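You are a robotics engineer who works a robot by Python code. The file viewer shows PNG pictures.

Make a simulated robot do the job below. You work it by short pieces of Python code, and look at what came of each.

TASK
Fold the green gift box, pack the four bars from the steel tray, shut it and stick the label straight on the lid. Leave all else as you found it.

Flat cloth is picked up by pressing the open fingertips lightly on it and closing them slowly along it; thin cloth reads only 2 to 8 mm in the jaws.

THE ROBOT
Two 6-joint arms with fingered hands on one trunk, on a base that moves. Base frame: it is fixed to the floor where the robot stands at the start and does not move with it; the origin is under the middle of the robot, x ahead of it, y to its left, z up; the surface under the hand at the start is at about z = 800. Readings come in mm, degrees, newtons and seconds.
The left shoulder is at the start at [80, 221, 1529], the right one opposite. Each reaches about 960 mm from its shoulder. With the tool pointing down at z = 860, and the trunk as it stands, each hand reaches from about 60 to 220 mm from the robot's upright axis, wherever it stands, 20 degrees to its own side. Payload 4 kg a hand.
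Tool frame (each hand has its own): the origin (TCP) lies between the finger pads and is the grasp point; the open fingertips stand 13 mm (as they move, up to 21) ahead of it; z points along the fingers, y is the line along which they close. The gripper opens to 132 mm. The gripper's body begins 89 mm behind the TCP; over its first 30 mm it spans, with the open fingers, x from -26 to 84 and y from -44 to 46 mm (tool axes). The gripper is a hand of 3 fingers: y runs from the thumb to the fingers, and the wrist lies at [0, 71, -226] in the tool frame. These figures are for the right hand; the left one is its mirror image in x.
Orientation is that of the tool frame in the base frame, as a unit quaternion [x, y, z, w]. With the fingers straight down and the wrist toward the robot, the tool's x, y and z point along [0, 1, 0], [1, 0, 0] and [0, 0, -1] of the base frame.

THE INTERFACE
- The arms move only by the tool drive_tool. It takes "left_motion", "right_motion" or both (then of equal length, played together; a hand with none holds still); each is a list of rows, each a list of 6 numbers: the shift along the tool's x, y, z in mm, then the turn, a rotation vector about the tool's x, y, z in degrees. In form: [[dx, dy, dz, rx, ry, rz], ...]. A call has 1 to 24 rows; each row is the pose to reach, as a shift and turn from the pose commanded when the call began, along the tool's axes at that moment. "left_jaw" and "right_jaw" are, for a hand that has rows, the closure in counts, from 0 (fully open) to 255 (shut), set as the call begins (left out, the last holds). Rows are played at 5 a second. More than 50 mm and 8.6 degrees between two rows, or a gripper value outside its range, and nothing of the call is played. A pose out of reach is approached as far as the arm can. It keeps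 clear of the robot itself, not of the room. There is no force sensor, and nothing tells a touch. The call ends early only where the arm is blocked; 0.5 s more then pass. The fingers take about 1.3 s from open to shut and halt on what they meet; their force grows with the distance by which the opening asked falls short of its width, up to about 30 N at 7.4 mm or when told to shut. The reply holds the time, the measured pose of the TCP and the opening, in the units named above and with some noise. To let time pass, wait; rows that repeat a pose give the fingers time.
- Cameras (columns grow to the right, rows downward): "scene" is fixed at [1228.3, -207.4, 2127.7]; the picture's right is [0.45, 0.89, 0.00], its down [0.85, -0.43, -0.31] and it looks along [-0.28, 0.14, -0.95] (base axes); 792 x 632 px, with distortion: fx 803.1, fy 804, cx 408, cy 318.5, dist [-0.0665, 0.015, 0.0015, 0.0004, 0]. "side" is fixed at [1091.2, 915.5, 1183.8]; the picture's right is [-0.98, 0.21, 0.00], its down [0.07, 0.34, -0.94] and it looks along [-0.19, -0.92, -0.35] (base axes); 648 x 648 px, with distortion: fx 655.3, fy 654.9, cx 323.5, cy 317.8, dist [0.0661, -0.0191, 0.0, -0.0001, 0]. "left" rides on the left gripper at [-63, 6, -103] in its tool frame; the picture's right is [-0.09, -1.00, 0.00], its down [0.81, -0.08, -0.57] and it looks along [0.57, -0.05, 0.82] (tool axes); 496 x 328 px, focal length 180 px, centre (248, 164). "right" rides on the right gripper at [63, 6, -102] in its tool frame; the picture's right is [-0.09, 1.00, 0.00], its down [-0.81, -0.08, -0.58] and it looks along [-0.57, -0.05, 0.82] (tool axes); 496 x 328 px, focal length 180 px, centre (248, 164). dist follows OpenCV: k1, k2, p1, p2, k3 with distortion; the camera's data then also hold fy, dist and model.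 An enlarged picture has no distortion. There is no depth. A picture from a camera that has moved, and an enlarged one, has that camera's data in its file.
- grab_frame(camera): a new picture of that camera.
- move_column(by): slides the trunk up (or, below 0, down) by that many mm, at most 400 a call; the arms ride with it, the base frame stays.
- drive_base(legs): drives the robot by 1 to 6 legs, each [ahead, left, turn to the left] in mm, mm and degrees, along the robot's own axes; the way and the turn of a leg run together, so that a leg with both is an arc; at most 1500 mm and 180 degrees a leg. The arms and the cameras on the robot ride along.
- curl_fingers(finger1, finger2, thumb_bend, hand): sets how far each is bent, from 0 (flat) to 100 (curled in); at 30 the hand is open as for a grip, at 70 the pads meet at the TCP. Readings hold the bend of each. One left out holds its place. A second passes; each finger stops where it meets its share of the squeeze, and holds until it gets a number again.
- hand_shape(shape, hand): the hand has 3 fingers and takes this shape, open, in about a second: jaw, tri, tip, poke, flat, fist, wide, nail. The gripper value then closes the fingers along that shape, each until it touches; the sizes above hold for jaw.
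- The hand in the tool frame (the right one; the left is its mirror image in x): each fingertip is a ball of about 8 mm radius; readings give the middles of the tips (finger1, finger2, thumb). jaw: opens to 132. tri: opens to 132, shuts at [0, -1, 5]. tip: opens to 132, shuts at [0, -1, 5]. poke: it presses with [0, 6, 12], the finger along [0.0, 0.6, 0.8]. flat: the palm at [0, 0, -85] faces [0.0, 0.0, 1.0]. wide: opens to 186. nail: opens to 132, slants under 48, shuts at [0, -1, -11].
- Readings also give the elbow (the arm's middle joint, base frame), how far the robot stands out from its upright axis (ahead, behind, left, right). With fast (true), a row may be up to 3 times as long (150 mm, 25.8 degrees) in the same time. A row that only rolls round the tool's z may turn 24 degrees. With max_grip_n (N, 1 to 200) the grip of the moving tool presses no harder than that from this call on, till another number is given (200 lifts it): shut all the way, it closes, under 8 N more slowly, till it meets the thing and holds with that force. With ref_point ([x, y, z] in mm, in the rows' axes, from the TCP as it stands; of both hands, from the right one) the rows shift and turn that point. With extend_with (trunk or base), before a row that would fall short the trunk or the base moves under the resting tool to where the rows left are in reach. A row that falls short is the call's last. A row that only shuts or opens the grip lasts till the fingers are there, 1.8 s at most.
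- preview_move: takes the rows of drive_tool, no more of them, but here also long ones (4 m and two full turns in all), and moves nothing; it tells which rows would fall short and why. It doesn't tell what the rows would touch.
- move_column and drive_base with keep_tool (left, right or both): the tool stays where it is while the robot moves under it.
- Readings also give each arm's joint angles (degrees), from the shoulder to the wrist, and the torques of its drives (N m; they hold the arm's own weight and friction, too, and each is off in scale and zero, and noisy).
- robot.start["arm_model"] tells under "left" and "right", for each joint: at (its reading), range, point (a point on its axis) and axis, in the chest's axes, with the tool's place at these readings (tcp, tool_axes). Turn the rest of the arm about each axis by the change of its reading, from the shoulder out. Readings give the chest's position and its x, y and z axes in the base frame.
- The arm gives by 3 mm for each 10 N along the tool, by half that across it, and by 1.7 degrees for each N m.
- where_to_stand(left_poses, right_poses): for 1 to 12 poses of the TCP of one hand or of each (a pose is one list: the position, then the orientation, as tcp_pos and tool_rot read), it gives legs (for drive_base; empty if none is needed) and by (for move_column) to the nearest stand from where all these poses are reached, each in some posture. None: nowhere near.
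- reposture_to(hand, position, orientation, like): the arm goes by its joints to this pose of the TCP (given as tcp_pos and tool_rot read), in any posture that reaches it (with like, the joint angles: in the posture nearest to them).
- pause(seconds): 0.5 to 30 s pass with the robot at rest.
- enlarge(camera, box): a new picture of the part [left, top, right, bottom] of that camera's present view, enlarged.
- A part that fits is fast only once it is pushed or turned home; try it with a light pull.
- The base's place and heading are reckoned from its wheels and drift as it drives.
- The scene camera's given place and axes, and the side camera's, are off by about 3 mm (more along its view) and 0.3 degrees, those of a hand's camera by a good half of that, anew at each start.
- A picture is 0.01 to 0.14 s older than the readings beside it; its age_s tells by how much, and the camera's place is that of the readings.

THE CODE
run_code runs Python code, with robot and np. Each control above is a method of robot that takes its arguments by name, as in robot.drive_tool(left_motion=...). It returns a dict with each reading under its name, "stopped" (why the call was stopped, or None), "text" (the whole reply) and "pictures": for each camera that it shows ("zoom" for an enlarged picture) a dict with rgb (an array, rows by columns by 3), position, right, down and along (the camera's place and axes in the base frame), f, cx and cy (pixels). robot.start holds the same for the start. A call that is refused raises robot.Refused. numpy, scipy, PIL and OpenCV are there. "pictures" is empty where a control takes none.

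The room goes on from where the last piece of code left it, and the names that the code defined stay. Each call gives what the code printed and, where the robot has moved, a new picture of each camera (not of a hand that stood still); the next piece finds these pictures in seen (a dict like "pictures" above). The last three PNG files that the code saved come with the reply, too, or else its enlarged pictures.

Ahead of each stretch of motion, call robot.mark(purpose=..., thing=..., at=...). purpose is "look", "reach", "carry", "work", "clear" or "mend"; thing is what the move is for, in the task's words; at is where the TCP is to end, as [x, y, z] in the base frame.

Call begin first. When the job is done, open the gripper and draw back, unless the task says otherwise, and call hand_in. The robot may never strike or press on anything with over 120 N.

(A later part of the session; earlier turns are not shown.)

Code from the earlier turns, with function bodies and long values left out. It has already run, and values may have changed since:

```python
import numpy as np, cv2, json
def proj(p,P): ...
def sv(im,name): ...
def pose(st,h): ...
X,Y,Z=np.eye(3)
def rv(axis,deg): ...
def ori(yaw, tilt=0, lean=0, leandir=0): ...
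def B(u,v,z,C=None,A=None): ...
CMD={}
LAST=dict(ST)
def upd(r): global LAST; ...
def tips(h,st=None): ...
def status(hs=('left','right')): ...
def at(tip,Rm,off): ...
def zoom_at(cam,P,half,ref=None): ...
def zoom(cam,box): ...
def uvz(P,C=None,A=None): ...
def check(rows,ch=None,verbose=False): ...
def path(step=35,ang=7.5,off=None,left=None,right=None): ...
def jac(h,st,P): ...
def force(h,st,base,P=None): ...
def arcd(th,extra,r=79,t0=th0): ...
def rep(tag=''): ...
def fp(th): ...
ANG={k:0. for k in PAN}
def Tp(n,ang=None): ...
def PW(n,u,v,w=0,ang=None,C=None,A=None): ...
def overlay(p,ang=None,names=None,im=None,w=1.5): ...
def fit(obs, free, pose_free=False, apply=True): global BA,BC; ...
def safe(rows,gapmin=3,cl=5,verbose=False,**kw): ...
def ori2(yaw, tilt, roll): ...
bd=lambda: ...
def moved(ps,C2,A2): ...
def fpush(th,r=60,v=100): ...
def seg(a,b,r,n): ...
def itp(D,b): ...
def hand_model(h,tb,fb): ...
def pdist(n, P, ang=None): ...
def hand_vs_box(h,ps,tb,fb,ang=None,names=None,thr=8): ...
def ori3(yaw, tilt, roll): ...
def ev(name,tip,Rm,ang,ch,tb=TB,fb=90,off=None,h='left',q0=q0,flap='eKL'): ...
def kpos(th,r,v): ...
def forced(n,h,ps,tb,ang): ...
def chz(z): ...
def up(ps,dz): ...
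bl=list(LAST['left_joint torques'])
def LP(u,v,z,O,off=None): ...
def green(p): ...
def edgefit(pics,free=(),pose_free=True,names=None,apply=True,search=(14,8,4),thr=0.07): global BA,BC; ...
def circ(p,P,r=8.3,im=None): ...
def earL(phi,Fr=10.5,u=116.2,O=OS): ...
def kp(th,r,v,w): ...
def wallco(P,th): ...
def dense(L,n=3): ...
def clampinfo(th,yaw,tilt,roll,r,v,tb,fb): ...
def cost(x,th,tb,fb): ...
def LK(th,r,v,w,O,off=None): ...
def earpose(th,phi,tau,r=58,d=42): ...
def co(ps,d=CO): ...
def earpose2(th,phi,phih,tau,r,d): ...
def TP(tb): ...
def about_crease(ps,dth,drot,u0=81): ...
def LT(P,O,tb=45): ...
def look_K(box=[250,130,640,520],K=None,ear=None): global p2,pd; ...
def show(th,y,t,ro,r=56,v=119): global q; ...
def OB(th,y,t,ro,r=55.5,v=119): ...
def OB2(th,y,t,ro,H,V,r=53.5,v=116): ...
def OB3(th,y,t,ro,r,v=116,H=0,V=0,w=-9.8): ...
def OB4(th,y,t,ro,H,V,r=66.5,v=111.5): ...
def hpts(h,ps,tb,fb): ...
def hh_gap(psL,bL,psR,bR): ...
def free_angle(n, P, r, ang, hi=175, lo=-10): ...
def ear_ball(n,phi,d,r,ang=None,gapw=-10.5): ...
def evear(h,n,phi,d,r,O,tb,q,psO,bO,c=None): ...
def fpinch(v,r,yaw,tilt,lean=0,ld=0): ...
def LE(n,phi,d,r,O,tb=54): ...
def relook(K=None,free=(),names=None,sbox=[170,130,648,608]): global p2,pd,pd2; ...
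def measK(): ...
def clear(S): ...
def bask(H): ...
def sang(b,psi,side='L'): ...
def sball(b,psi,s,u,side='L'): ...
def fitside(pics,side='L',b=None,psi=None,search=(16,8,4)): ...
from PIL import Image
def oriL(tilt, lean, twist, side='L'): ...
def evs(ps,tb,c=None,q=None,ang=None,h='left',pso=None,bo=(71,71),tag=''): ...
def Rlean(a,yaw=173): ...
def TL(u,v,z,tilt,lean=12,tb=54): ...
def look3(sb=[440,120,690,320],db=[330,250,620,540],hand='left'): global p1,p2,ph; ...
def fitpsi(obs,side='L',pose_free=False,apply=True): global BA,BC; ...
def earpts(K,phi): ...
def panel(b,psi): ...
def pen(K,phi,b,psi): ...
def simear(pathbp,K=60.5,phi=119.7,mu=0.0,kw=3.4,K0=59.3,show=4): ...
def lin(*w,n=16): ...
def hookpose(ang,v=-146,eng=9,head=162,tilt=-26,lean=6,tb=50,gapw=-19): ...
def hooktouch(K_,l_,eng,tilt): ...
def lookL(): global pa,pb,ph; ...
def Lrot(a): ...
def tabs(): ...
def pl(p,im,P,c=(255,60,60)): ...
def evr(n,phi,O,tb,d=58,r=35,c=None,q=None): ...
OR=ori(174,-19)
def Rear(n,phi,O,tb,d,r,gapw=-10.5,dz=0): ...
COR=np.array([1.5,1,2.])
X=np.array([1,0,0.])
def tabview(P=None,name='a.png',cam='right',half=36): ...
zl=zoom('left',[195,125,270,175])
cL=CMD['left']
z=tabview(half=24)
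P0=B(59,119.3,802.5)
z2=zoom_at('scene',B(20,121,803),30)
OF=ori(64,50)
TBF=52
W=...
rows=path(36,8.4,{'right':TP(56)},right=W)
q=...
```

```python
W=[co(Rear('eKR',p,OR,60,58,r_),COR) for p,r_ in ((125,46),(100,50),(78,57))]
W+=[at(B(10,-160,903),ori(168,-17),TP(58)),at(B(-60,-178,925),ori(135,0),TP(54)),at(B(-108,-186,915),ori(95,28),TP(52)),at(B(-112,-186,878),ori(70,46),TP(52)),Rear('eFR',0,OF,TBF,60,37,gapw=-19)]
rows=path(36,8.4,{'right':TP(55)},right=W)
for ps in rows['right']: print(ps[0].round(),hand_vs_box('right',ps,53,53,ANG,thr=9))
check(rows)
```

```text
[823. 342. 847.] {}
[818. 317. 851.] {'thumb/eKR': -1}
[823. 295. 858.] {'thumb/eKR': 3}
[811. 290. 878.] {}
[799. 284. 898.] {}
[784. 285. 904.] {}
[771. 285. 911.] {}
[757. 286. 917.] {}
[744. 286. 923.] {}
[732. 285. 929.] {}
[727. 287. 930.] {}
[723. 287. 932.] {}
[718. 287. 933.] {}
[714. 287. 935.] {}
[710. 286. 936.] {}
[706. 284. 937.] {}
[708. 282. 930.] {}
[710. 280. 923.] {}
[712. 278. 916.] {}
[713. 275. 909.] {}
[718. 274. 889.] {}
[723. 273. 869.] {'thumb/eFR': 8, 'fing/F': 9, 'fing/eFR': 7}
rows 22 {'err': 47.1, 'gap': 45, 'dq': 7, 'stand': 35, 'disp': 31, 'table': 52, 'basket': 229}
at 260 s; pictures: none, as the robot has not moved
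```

```python
check(rows,verbose=True)
```

```text
0 | r e 0.0 dq  5 [ -22   38   70  -29  -56 -148] [131, 47, 59, 229] gap 45
 1 | r e 0.0 dq  5 [ -19   36   75  -26  -57 -151] [122, 41, 64, 252] gap 69
 2 | r e 0.0 dq  3 [ -17   36   76  -24  -58 -154] [114, 40, 70, 274] gap 88
 3 | r e 0.0 dq  6 [ -18   36   80  -25  -63 -153] [115, 40, 75, 285] gap 91
 4 | r e 0.0 dq  6 [ -18   36   83  -27  -69 -152] [116, 41, 76, 293] gap 98
 5 | r e 0.0 dq  7 [ -19   37   84  -30  -76 -147] [119, 44, 82, 288] gap 95
 6 | r e 0.0 dq  7 [ -19   39   83  -32  -83 -142] [122, 48, 88, 285] gap 93
 7 | r e 0.0 dq  7 [ -20   40   83  -34  -89 -138] [124, 53, 96, 284] gap 94
 8 | r e 0.0 dq  6 [ -20   42   82  -36  -96 -134] [125, 58, 103, 284] gap 97
 9 | r e 0.0 dq  6 [ -20   43   81  -36 -102 -130] [125, 65, 110, 285] gap 101
10 | r e 0.0 dq  6 [ -18   44   80  -34 -107 -125] [119, 69, 116, 286] gap 111
11 | r e 0.0 dq  6 [ -17   45   80  -31 -111 -119] [113, 73, 120, 288] gap 123
12 | r e 1.4 dq  6 [ -15   46   79  -28 -115 -113] [106, 75, 122, 292] gap 128
13 | r e18.4 dq  6 [ -14   45   79  -24 -115 -108] [98, 71, 118, 294] gap 133
14 | r e33.7 dq  6 [ -12   44   80  -18 -115 -102] [89, 66, 113, 298] gap 138
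15 | r e47.1 dq  7 [  -9   42   81  -12 -115  -95] [78, 58, 105, 303] gap 146
16 | r e45.2 dq  8 [  -7   39   84   -6 -115  -87] [65, 46, 91, 308] gap 154
17 | r e40.9 dq  8 [  -5   37   87   -1 -115  -79] [56, 37, 79, 313] gap 162
18 | r e34.6 dq  8 [  -4   34   89    4 -115  -71] [47, 32, 68, 318] gap 170
19 | r e26.6 dq  8 [  -2   32   91    9 -115  -64] [35, 31, 58, 324] gap 178
20 | r e12.1 dq  3 [  -2   31   90    9 -115  -60] [36, 31, 55, 323] gap 184
21 | r e 0.0 dq  3 [  -2   30   89   10 -114  -57] [36, 32, 52, 322] gap 191
rows 22 {'err': 47.1, 'gap': 45, 'dq': 7, 'stand': 35, 'disp': 31, 'table': 52, 'basket': 229}
at 260 s; pictures: none, as the robot has not moved
```

```python
W=[co(Rear('eKR',p,OR,60,58,r_),COR) for p,r_ in ((125,46),(100,50),(78,57))]
W+=[at(B(10,-160,903),ori(168,-17),TP(58)),at(B(-55,-178,918),ori(132,0),TP(54)),at(B(-104,-186,905),ori(90,33),TP(52)),at(B(-110,-186,872),ori(68,48),TP(52)),Rear('eFR',0,OF,TBF,60,37,gapw=-19)]
rows=path(36,8.4,{'right':TP(55)},right=W)
for zc in (1320,1340):
    c=chz(zc); print(zc); check(rows,ch=c)
    q=np.array([0,30,0,90,0,-100,-60.])
    for phi in (0,90,148): q=evr('eFR',phi,ori(64+14*phi/148,50),TBF,d=58,r=36,q=q,c=c)
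    psF=fpinch(10,50,-173,-3)
    evs(psF,70,c=c,q=np.array([0,30,0,90,0,-80,150.]),pso=at(B(-60,-250,813),ori(10,52),TP(54)),bo=(54,54),tag='Lfront')
    q=np.array([0,30,0,90,0,-100,0.])
    for nm,ps in (('scoop',at(B(-95,-255,813),ori(15,52),TP(54))),('scoop2',at(B(-55,-255,813),ori(15,52),TP(54))),('hand',at(B(-35,-139,870),oriL(88,50,0,'R'),TP(54))),('60',at(B(-30,-139,867),oriL(55,35,0,'R'),TP(54))),('25',at(B(-20,-139,867),oriL(25,22,0,'R'),TP(54))),('10',at(B(-20,-139,830),oriL(10,18,0,'R'),TP(64)))):
        q=evs(ps,54,h='right',c=c,q=q,pso=psF,tag=nm)
for ps in rows['right'][-9:]: print(ps[0].round(),hand_vs_box('right',ps,53,53,ANG,thr=9))
```

```text
1320
rows 22 {'err': 2.4, 'gap': 61, 'dq': 8, 'stand': 32, 'disp': 64, 'table': 59, 'basket': 229}
eFR 0 fa0 e0.0 [  -2   28   79    9 -102  -59] [ 675  161 1068] [35, 69, 68, 321] gap 189 193 {'thumb/eFR': 0}
eFR 90 fa90 e0.0 [ -6  44  51   9 -92 -66] [ 758  203 1074] [59, 129, 98, 288] gap 151 157 {'thumb/eFR': 0}
eFR 148 fa148 e0.0 [-11  44  51   9 -92 -67] [ 749  254 1073] [90, 125, 97, 231] gap 101 109 {'thumb/eFR': 0}
Lfront e85.4 [ -8  25  84   8 -64 172] [ 650  504 1069] [363, 227, 49, 76] gap 191 150 
scoop e0.0 [ -2  17  91   3 -96 -12] [ 610  153 1039] [21, 23, 39, 351] gap 158 173 
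scoop2 e0.0 [ -2  23  82   3 -93 -13] [ 650  153 1039] [27, 55, 39, 351] gap 155 160 
hand e0.0 [ -2  15  84  31 -61 -45] [606 155 982] [26, 58, 28, 301] gap 123 92 
60 e0.0 [ -7  25  82   5 -81 -56] [ 655  206 1063] [69, 87, 84, 288] gap 90 66 
25 e0.0 [-16  39  66 -21 -93 -65] [ 710  305 1106] [127, 125, 108, 253] gap 24 48 
10 e0.0 [-19  45  49 -34 -90 -64] [ 725  349 1061] [147, 114, 68, 244] gap 2 18 
1340
rows 22 {'err': 0, 'gap': 59, 'dq': 11, 'stand': 31, 'disp': 64, 'table': 59, 'basket': 229}
eFR 0 fa0 e0.0 [ -2  27  76   9 -99 -60] [ 675  161 1068] [34, 69, 68, 321] gap 189 193 {'thumb/eFR': 0}
eFR 90 fa90 e0.0 [ -6  45  48   9 -88 -66] [ 758  203 1074] [62, 129, 98, 288] gap 151 157 {'thumb/eFR': 0}
eFR 148 fa148 e0.0 [-11  44  48   9 -88 -67] [ 749  254 1073] [93, 125, 97, 231] gap 102 109 {'thumb/eFR': 0}
Lfront e84.1 [ -8  24  81   9 -61 172] [ 651  508 1068] [366, 227, 48, 83] gap 192 150 
scoop e0.0 [ -2  16  88   3 -93 -13] [ 610  153 1039] [21, 23, 39, 351] gap 158 173 
scoop2 e0.0 [ -2  23  79   3 -90 -13] [ 650  153 1039] [26, 55, 39, 351] gap 155 160 
hand e0.0 [ -2  15  81  32 -58 -47] [606 155 982] [25, 57, 28, 301] gap 123 92 
60 e0.0 [ -7  25  80   5 -78 -56] [ 655  206 1063] [68, 87, 84, 288] gap 90 66 
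25 e0.0 [-16  39  63 -20 -90 -64] [ 710  305 1106] [130, 125, 108, 253] gap 24 48 
10 e0.0 [-19  45  44 -34 -87 -62] [ 725  349 1061] [151, 114, 68, 244] gap 2 18 
[723. 287. 927.] {}
[720. 286. 928.] {}
[716. 285. 929.] {}
[713. 282. 930.] {}
[714. 280. 923.] {}
[715. 278. 917.] {}
[715. 276. 910.] {}
[716. 273. 904.] {}
[723. 273. 869.] {'thumb/eFR': 8, 'fing/F': 9, 'fing/eFR': 7}
at 260 s; pictures: none, as the robot has not moved
```

```python
robot.mark(purpose='reach',thing='right front ear of the gift box',at=W[-1][0].tolist())
r=upd(robot.move_column(by=95,keep_tool='both')); status()
safe(rows,right_jaw=140); status(); print(uvz(tips('right')))
pa=zoom('scene',[420,100,760,371])
edgefit([pa],names=['iR','oR'],search=(20,10,6,4))
sv(circ(pa,tips('right'),im=overlay(pa)),'a.png')
ph=robot.grab_frame(camera='right')['pictures']['right']; sv(cv2.resize(overlay(ph,names=['eKR','eFR','F']),(992,656)),'b.png')
```

```text
l tcp [789.5 569.8 817.1] off [-1.2  0.7 18.3] [-0.4 -0.7 -0.1] w 19.7 q [ -6  39  53 -37 -85 -77] {'stand': 405, 'disp': 274, 'table': 46, 'basket': 22}
   tips [[778.6, 555.0, 812.1], [802.4, 556.3, 816.9], [789.3, 576.1, 819.8]] bend [68.0, 67.0, 67.0] tq [-0.36, -1.16, -3.87, -2.55, 1.45, 0.54, -0.31]
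r tcp [834.5 361.9 845.2] off [-1.1  1.9 -0.1] [-0.1  0.2  0.4] w 34.1 q [ -23   40   50  -38  -42 -134] {'stand': 166, 'disp': 144, 'table': 57, 'basket': 211}
   tips [[812.6, 352.1, 833.2], [815.0, 375.4, 832.2], [860.6, 359.9, 850.3]] bend [60.0, 60.0, 60.0] tq [0.63, 30.35, 1.7, 4.52, -0.71, 1.02, 0.08]
chest [49.2, 356.0, 1331.8] t 262.0 gap 26
rows 22 {'err': 0, 'gap': 47, 'dq': 7, 'stand': 32, 'disp': 64, 'table': 59, 'basket': 229}
l tcp [789.6 569.6 817.1] off [-1.1  0.5 18.3] [-0.5 -0.7  0.2] w 19.5 q [ -6  39  53 -37 -85 -77] {'stand': 405, 'disp': 273, 'table': 46, 'basket': 22}
   tips [[778.7, 554.7, 812.1], [802.5, 556.1, 816.9], [789.4, 575.9, 819.8]] bend [68.0, 67.0, 67.0] tq [-1.79, -0.23, -3.4, -2.6, 1.87, 0.87, -0.19]
r tcp [723.8 273.9 868. ] off [ 0.3  0.8 -0.7] [0.1 0.1 0.7] w 59.5 q [  -2   26   80    9 -101  -60] {'stand': 32, 'disp': 63, 'table': 68, 'basket': 321}
   tips [[724.5, 303.5, 893.5], [746.7, 293.6, 893.6], [713.3, 254.2, 834.9]] bend [52.0, 52.0, 51.0] tq [0.17, 23.63, 1.68, 4.53, 0.19, 0.18, 0.06]
chest [49.2, 355.6, 1331.5] t 266.9 gap 190
[[ -92.4 -134.4  893.5]
 [ -70.2 -144.4  893.6]
 [-103.7 -183.7  834.9]]
{} [ 0.8 -0.1 -0.1] med 0.34 {'iR': 40, 'oR': 17}
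box [817.1 438.1] 0.152208933869932
at 267 s; pictures: scene, right, side, a.png, b.png
```

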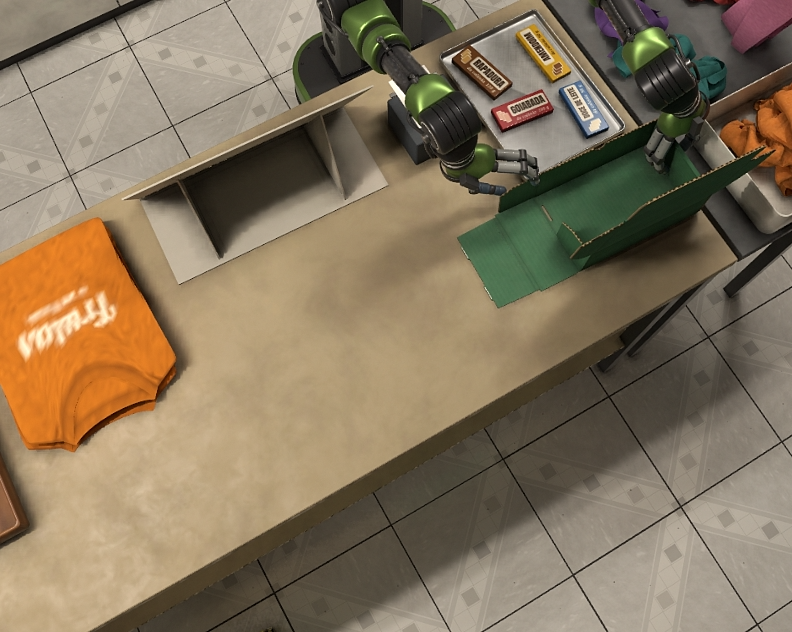

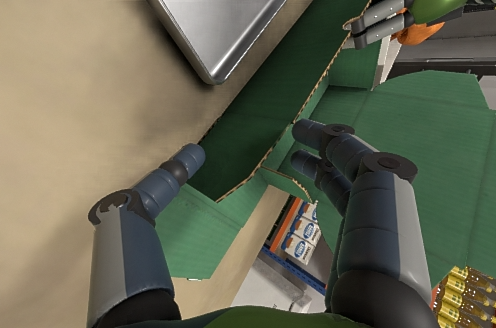

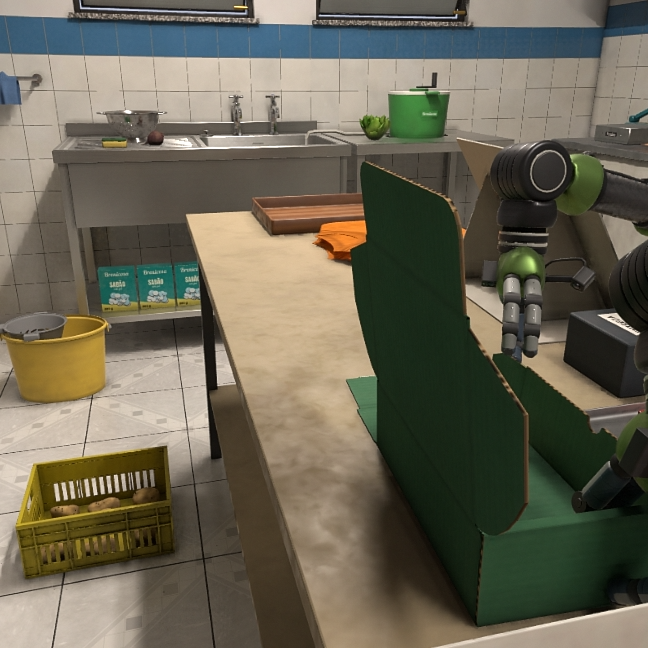

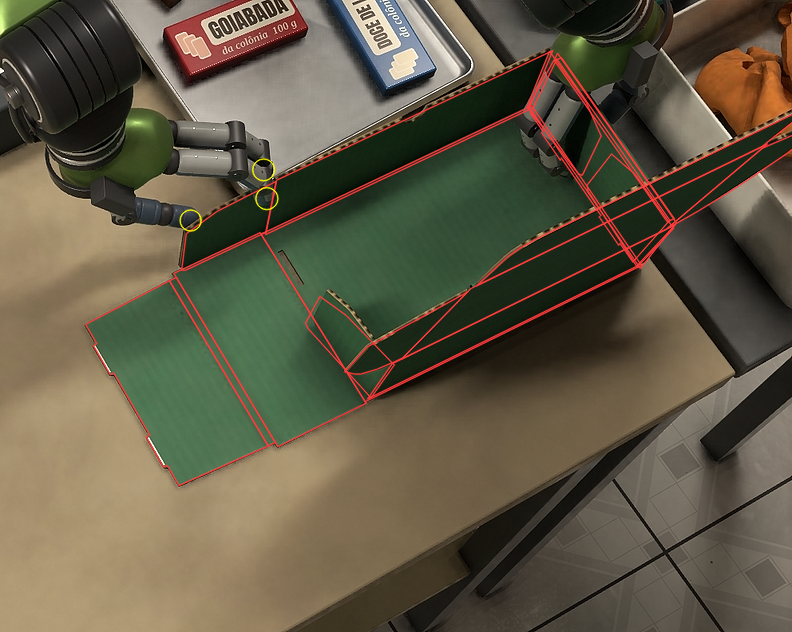

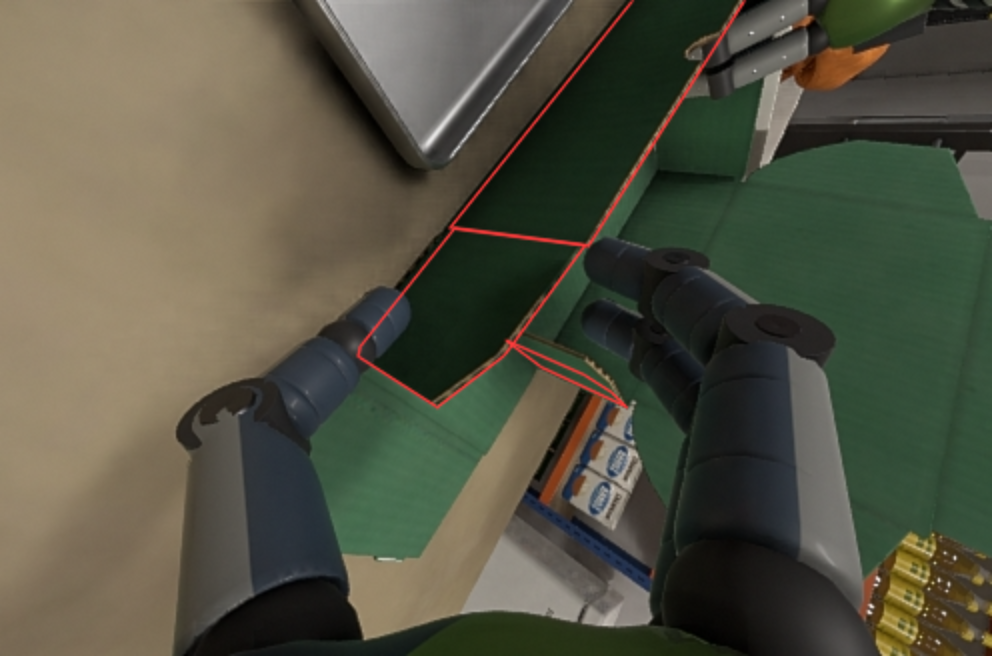

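```python
ANG['eKR']=84
COR=np.array([0.5,1.5,3.])
phis=[5,19,35,52,69,86,102,116,128,139,147]
rows={'right':[co(Rear('eFR',p,ori(64+14*p/148,50),TBF,60-3*min(1,p/60),37),COR) for p in phis]}
print([hand_vs_box('right',co(ps,-COR),52,52,{**ANG,'eFR':p},thr=5,names=['eKR','F','lid','dR']) for ps,p in zip(rows['right'],phis)])
robot.mark(purpose='work',thing='right front ear of the gift box',at=rows['right'][-1][0].tolist())
safe(rows); status(); print(uvz(tips('right')))
ANG['eFR']=147
pa=zoom('scene',[420,100,760,371])
edgefit([pa],names=['iR','oR'],search=(20,10,6,4))
sv(overlay(pa),'a.png')
ph=robot.grab_frame(camera='right')['pictures']['right']; sv(cv2.resize(overlay(ph,names=['eFR','F']),(992,656)),'b.png')
```

```text
[{}, {}, {}, {}, {}, {}, {}, {}, {}, {}, {}]
rows 11 {'err': 0, 'gap': 100, 'dq': 5, 'stand': 35, 'disp': 77, 'table': 72, 'basket': 233}
l tcp [789.7 569.6 817.1] off [-1.   0.5 18.3] [-0.5 -0.7  0.2] w 19.5 q [ -6  39  53 -37 -85 -77] {'stand': 405, 'disp': 274, 'table': 46, 'basket': 22}
   tips [[778.8, 554.7, 812.1], [802.6, 556.1, 816.9], [789.5, 575.9, 819.8]] bend [68.0, 67.0, 67.0] tq [-0.74, -0.75, -4.07, -2.15, 1.77, 0.63, -0.27]
r tcp [776.1 379.7 876.9] off [-1.8  1.2  0.1] [-0.2 -0.2  0.2] w 58.3 q [-11  44  51   9 -91 -67] {'stand': 93, 'disp': 126, 'table': 101, 'basket': 230}
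   tips [[769.8, 408.8, 902.2], [793.7, 404.3, 902.5], [771.5, 358.8, 844.9]] bend [52.0, 52.0, 52.0] tq [-0.49, 30.65, 1.68, 4.28, 0.69, 0.0, -0.01]
chest [49.6, 355.8, 1331.5] t 269.5 gap 98
[[-47.4 -29.2 902.2]
 [-23.6 -33.7 902.5]
 [-45.8 -79.2 844.9]]
{} [-0.9  0.1  0.2] med 0.36 {'iR': 40, 'oR': 27}
box [816.2 438.2] 0.37608473883998295
at 269 s; pictures: scene, right, side, a.png, b.png
```

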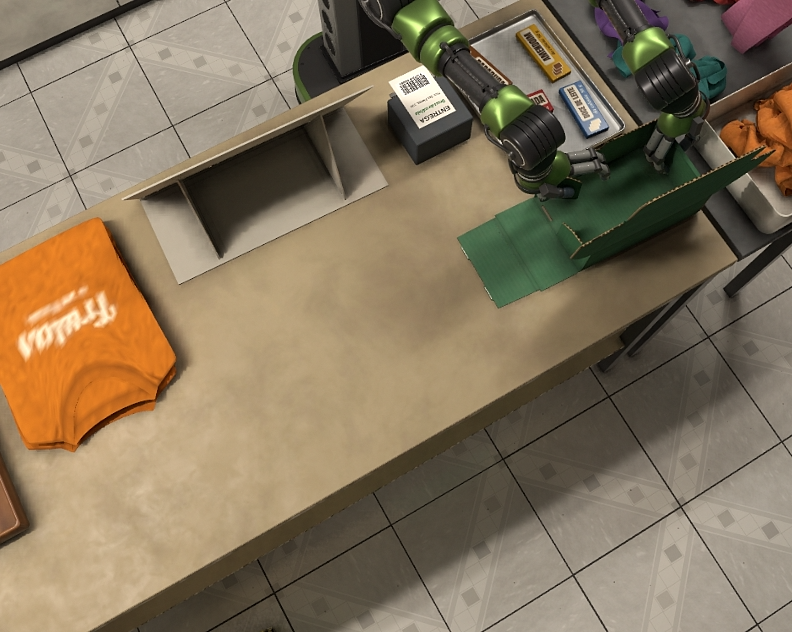

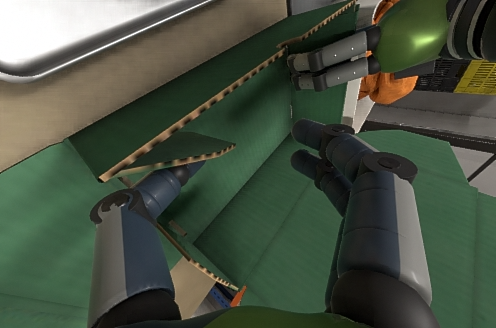

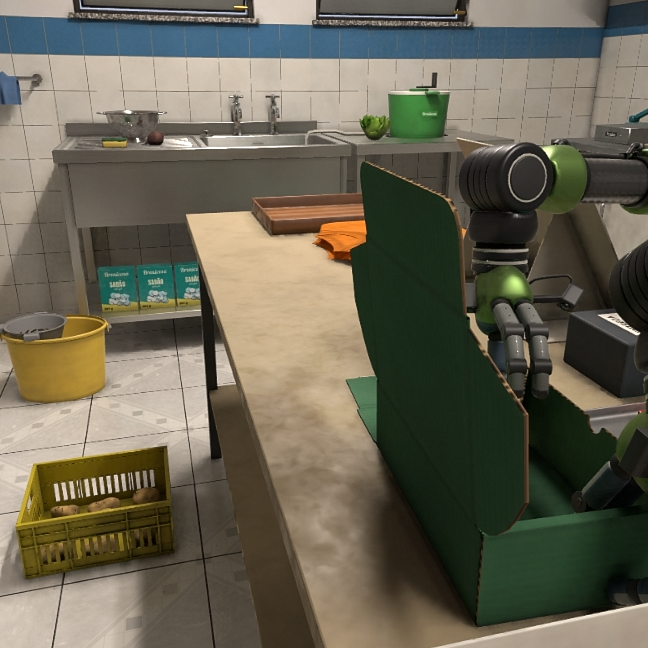

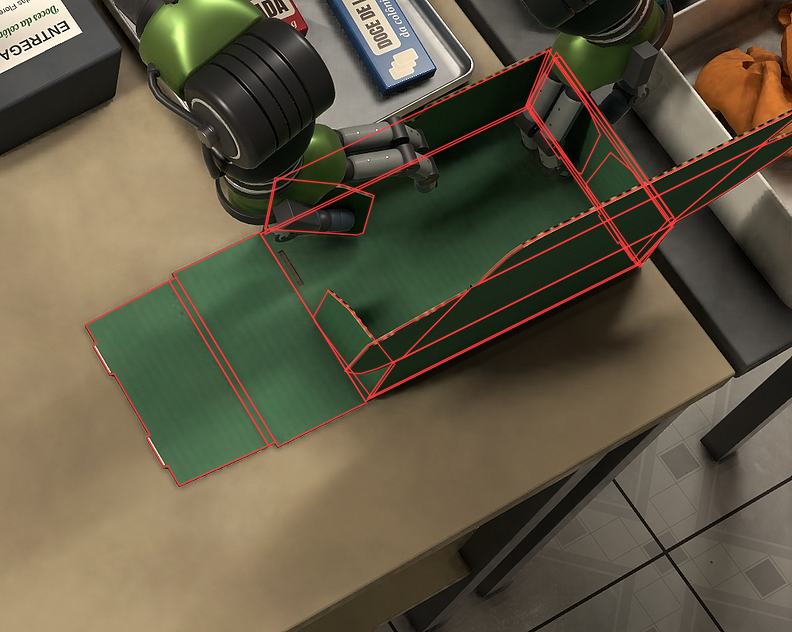

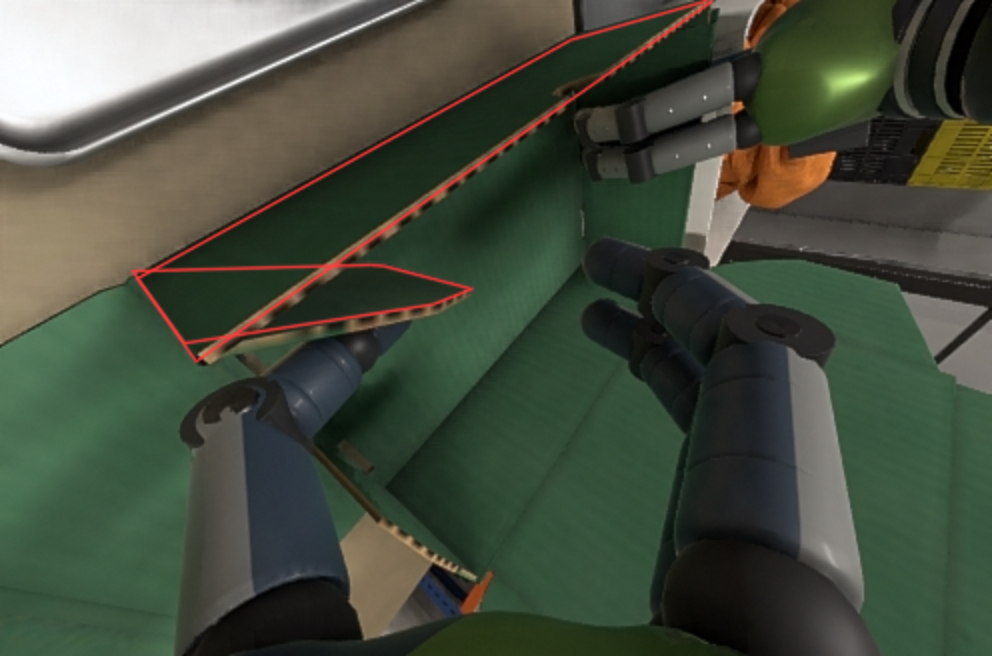

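```python
rows={'right':[co(Rear('eFR',p,ori(78,50),TBF,d_,r_),COR) for p,d_,r_ in ((130,56,37),(108,54,37),(86,52,38),(66,50,39))]}
robot.mark(purpose='clear',thing='right front ear of the gift box',at=rows['right'][-1][0].tolist())
safe(rows)
cL=CMD['left']
rows={'left':[(cL[0]+Z*b,cL[1]) for b in (10,18,22)]}
robot.mark(purpose='clear',thing='left side wall of the gift box',at=rows['left'][-1][0].tolist())
safe(rows,cl=-20,left_jaw=212); status()
ANG['eFR']=82
pa=zoom('scene',[540,90,760,265]); sv(overlay(pa,names=['oL','iL','F']),'a.png')
z=tabview(B(0,120,815),'b.png',half=60)
zl=zoom('left',[140,30,360,230]); sv(np.asarray(Image.fromarray(zl['rgb']).resize((992,656),Image.LANCZOS)),'c.png')
```

```text
rows 4 {'err': 0, 'gap': 113, 'dq': 4, 'stand': 51, 'disp': 121, 'table': 102, 'basket': 249}
rows 3 {'err': 0, 'gap': 153, 'dq': 3, 'stand': 405, 'disp': 270, 'table': 38, 'basket': 19}
l tcp [789.7 569.1 823.8] off [-1.  0.  3.] [-0.  -0.   0.1] w 22.0 q [ -6  39  56 -37 -87 -79] {'stand': 402, 'disp': 275, 'table': 52, 'basket': 29}
   tips [[778.8, 552.1, 819.1], [802.3, 552.5, 823.7], [789.6, 577.2, 826.1]] bend [66.0, 66.0, 66.0] tq [-0.1, 13.7, -3.5, 5.36, -0.47, 0.27, -0.3]
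r tcp [779.8 307.7 877.6] off [ 0.6  1.2 -1.3] [-0.1  0.1  0.1] w 59.1 q [ -4  41  56  10 -94 -73] {'stand': 50, 'disp': 119, 'table': 100, 'basket': 299}
   tips [[773.6, 336.7, 903.0], [797.5, 332.3, 903.2], [775.7, 285.9, 845.0]] bend [52.0, 52.0, 52.0] tq [0.49, 30.61, 1.56, 4.18, 0.36, 0.28, 0.04]
chest [55.2, 355.4, 1330.4] t 272.0 gap 160
at 272 s; pictures: scene, right, left, side, a.png, b.png, c.png
```

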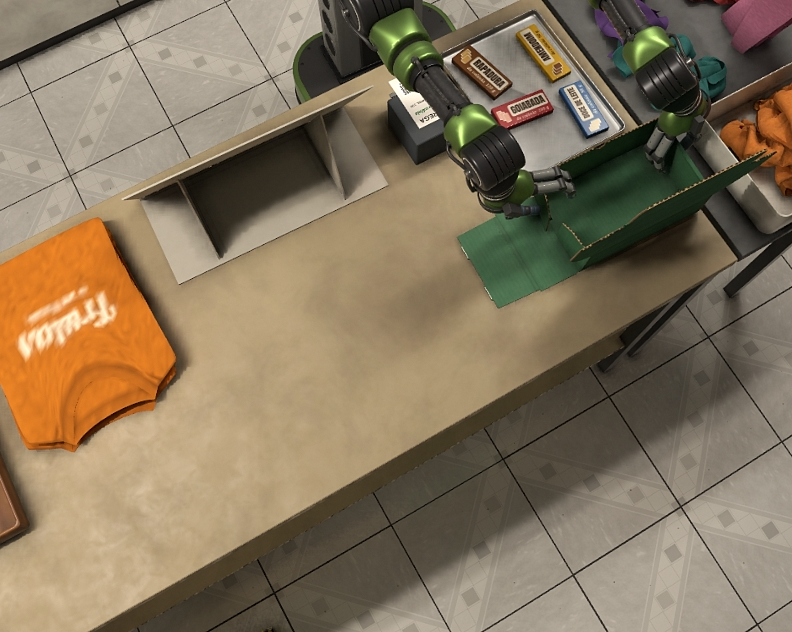

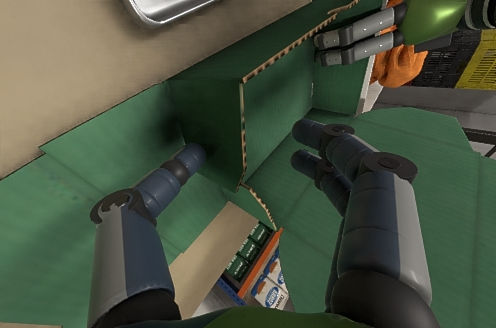

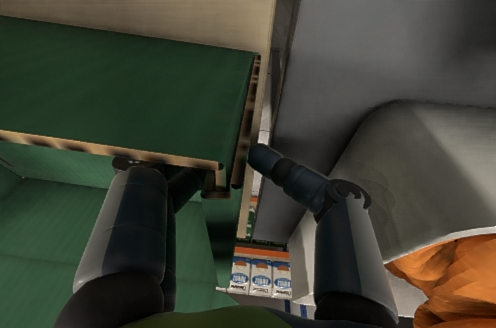

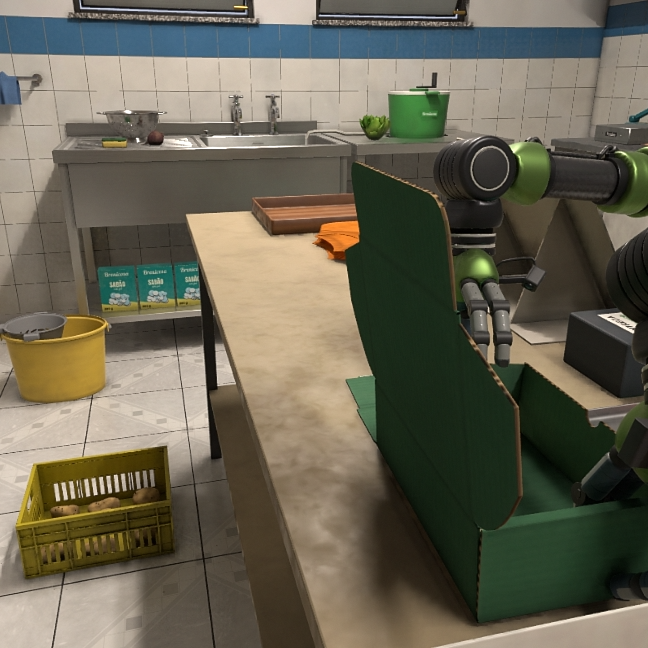

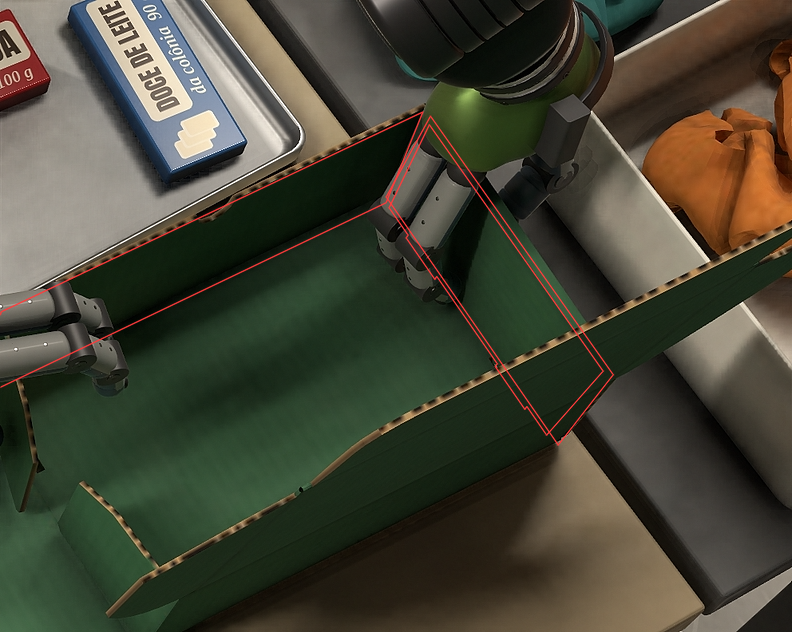

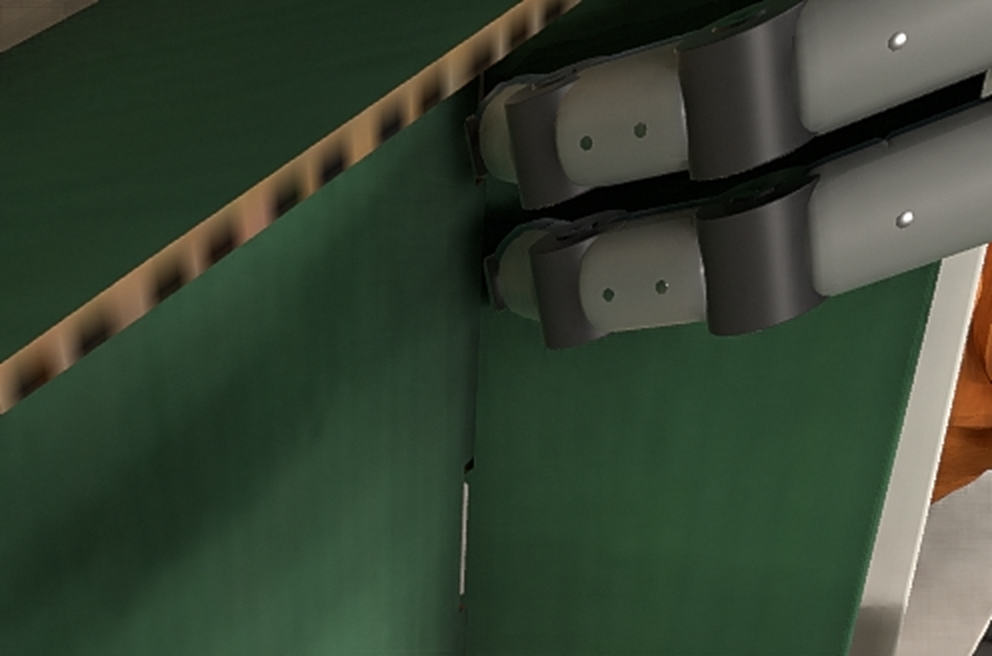

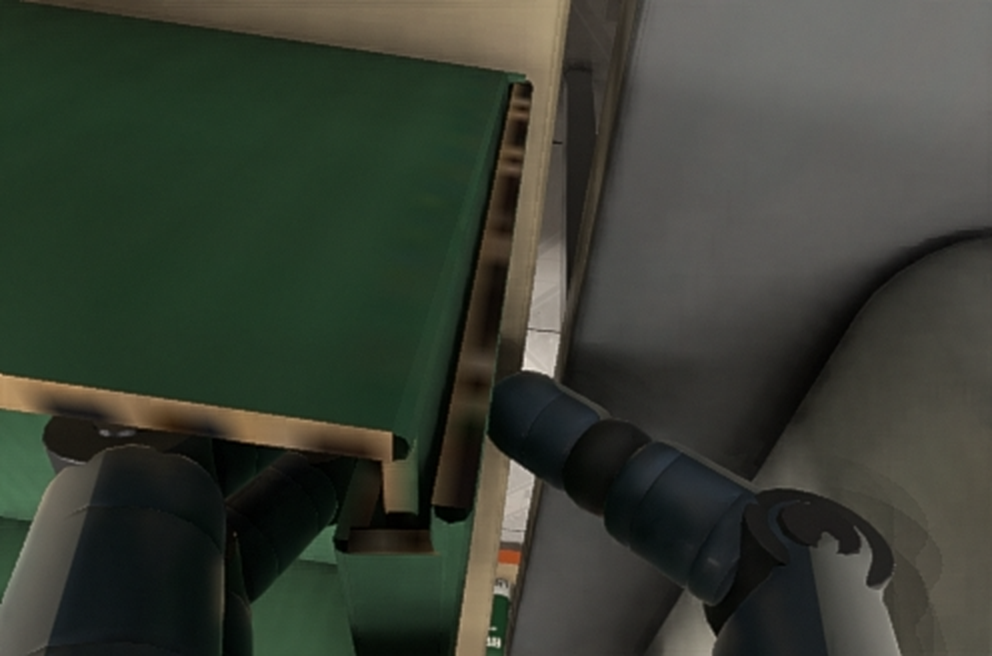

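```python
cL=CMD['left']
safe({'left':[(cL[0]-Z*6,cL[1])]},cl=-20)
cL=CMD['left']
safe({'left':[(cL[0]+Z*b,cL[1]) for b in (1,4)]},cl=-20,left_jaw=178); status(('left',))
pa=zoom('scene',[540,90,760,265]); sv(overlay(pa,names=['oL','iL','F']),'a.png')
z=tabview(B(0,120,815),'b.png',half=60)
zl=zoom('left',[140,30,360,230]); sv(np.asarray(Image.fromarray(zl['rgb']).resize((992,656),Image.LANCZOS)),'c.png')
```

```text
rows 1 {'err': 0, 'gap': 157, 'dq': 2, 'stand': 405, 'disp': 273, 'table': 44, 'basket': 23}
rows 2 {'err': 0, 'gap': 157, 'dq': 1, 'stand': 405, 'disp': 274, 'table': 45, 'basket': 23}
l tcp [788.3 569.6 820.4] off [-2.4  0.5  1.6] [-0.  -0.1  0.2] w 40.9 q [ -6  39  55 -37 -87 -78] {'stand': 403, 'disp': 274, 'table': 48, 'basket': 26}
   tips [[778.3, 540.5, 815.5], [801.5, 541.8, 820.0], [788.5, 598.3, 814.6]] bend [58.0, 58.0, 58.0] tq [-0.74, 12.27, -4.01, 5.24, -0.35, 0.25, -0.1]
chest [55.2, 355.5, 1330.4] t 273.7 gap
at 274 s; pictures: scene, left, side, a.png, b.png, c.png
```

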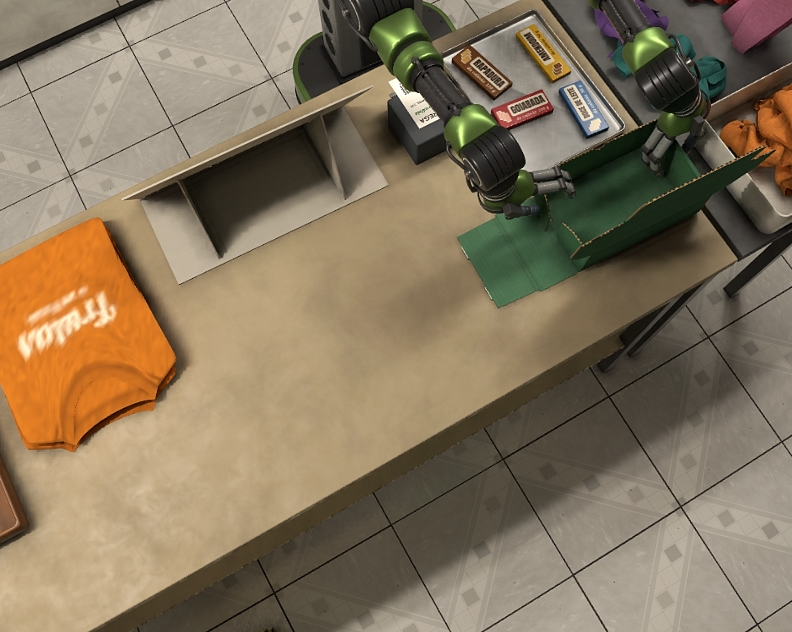

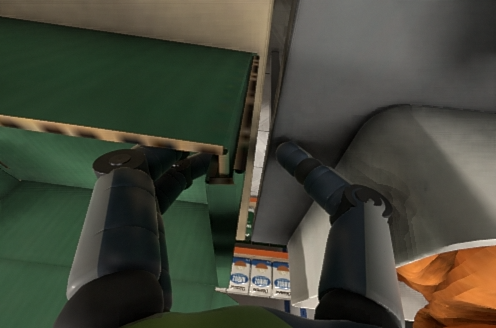

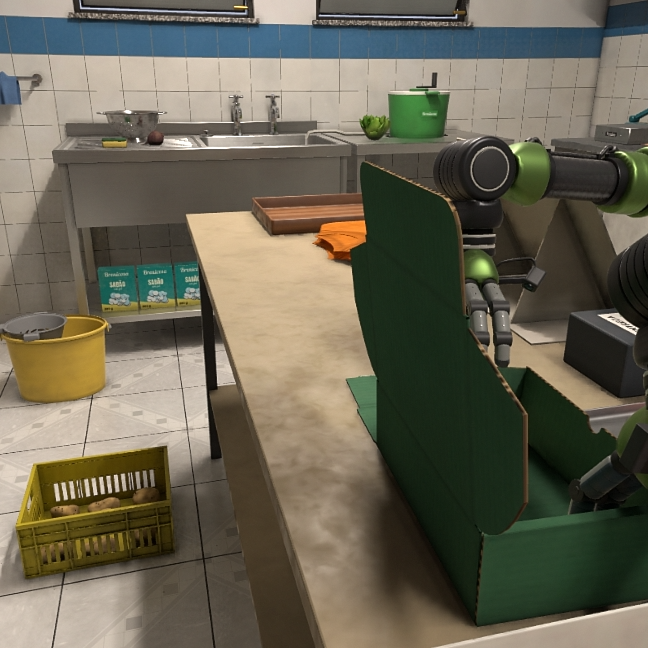

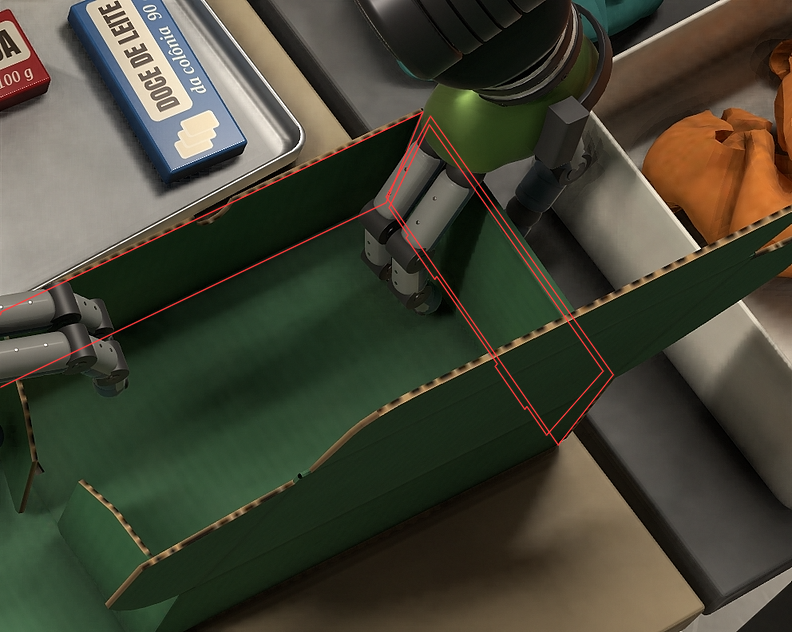

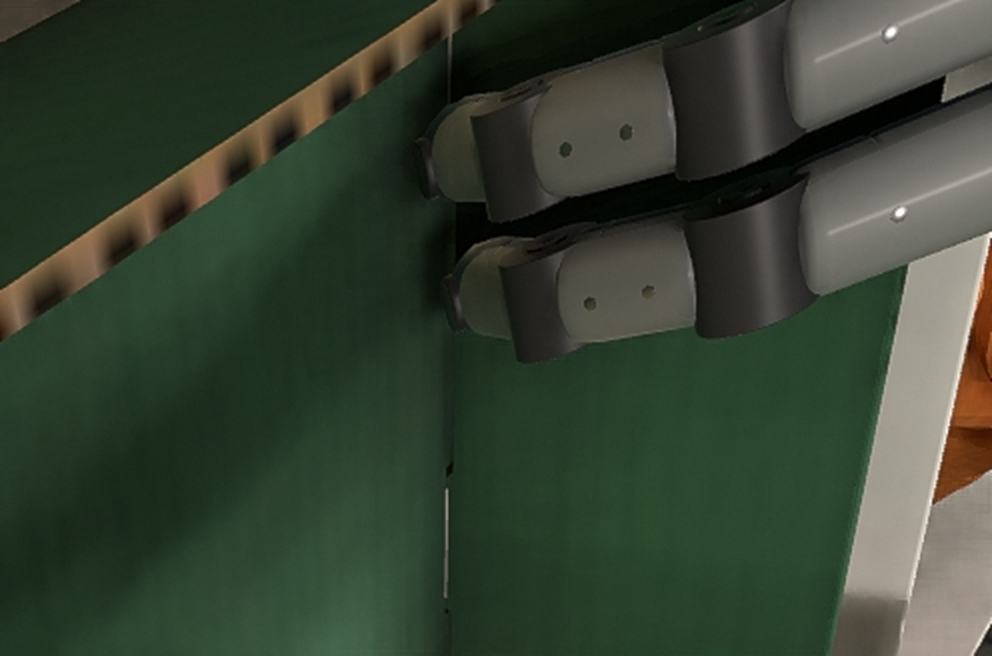

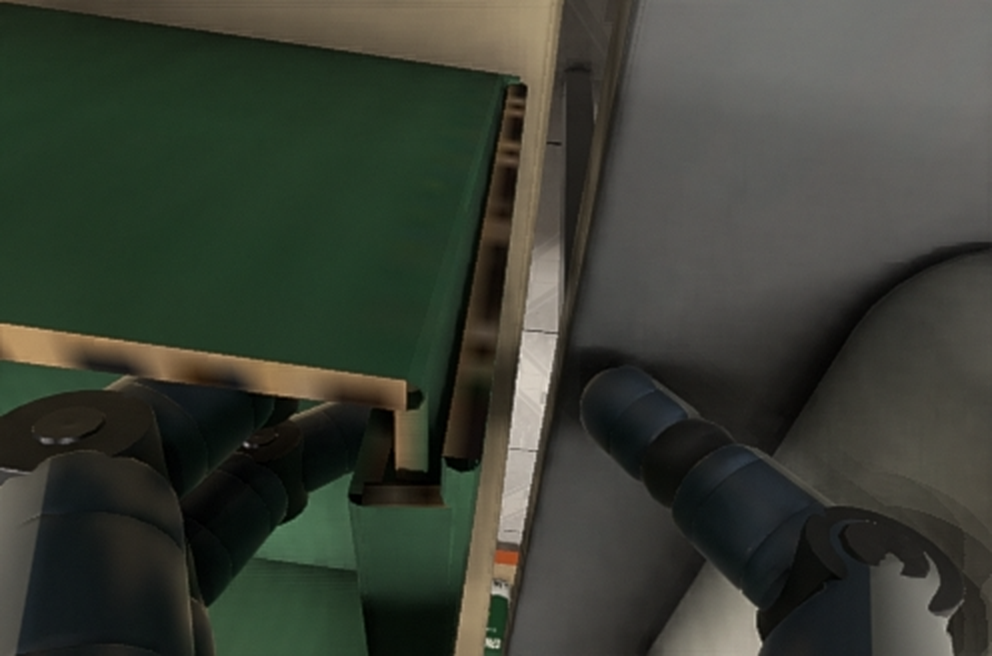

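```python
cL=CMD['left']; OT=oriL(8,14,0)
tp58=TP(58)
def Lth(u,v,z,O=OT): return at(B(u,v,z)+[2.4,-0.5,-1.6],O,tp58)
W=[up(cL,30),up(cL,62),Lth(-18,140,903),Lth(-12,125.7,900),Lth(-12,125.7,891),Lth(-12,125.7,880),Lth(-12,125.7,870),Lth(-12,125.7,864)]
print([hand_vs_box('left',p,58,58,ANG,thr=6) for p in W[:5]])
rows=path(32,8,left=W)
robot.mark(purpose='work',thing='top of the left side wall, pressed home',at=W[4][0].tolist())
safe(rows); status(('left',)); print(force('left',LAST,bl)[0],uvz(tips('left')))
z=tabview(B(0,120,815),'b.png',half=60); z=tabview(B(43,120,803),'a.png',half=24)
print((2*proj(z,[B(59,119.3,802.5),B(59,120.3,802.5),B(59,119.3,803.5),B(26.5,119.3,802.5)])).round(1))
zl=zoom('left',[140,30,360,230]); sv(np.asarray(Image.fromarray(zl['rgb']).resize((992,656),Image.LANCZOS)),'c.png')
```

```text
[{}, {}, {}, {}, {'thumb/oL': 1, 'thumb/sL': -1, 'thumb/iL': 1}]
rows 9 {'err': 0, 'gap': 166, 'dq': 4, 'stand': 392, 'disp': 284, 'table': 78, 'basket': 51}
l tcp [804.2 537.2 897.7] off [-0.9  1.9 27.6] [ 2.1 -1.3  0.8] w 40.5 q [ -8  43  60 -36 -94 -80] {'stand': 386, 'disp': 285, 'table': 124, 'basket': 102}
   tips [[794.6, 507.9, 893.3], [817.6, 509.5, 898.7], [804.1, 560.7, 894.7]] bend [58.0, 58.0, 58.0] tq [-3.18, -6.5, -3.97, -6.32, 4.8, -0.61, -0.52]
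chest [46.8, 354.8, 1330.6] t 276.1 gap 
[  1.9  -5.3 -32.3] [[-21.2  69.8 893.3]
 [  1.8  71.3 898.7]
 [-11.3 122.6 894.7]]
[[495.3 508.3]
 [500.2 503.1]
 [505.6 509.5]
 [496.9 155.8]]
at 276 s; pictures: scene, right, left, side, b.png, a.png, c.png
```

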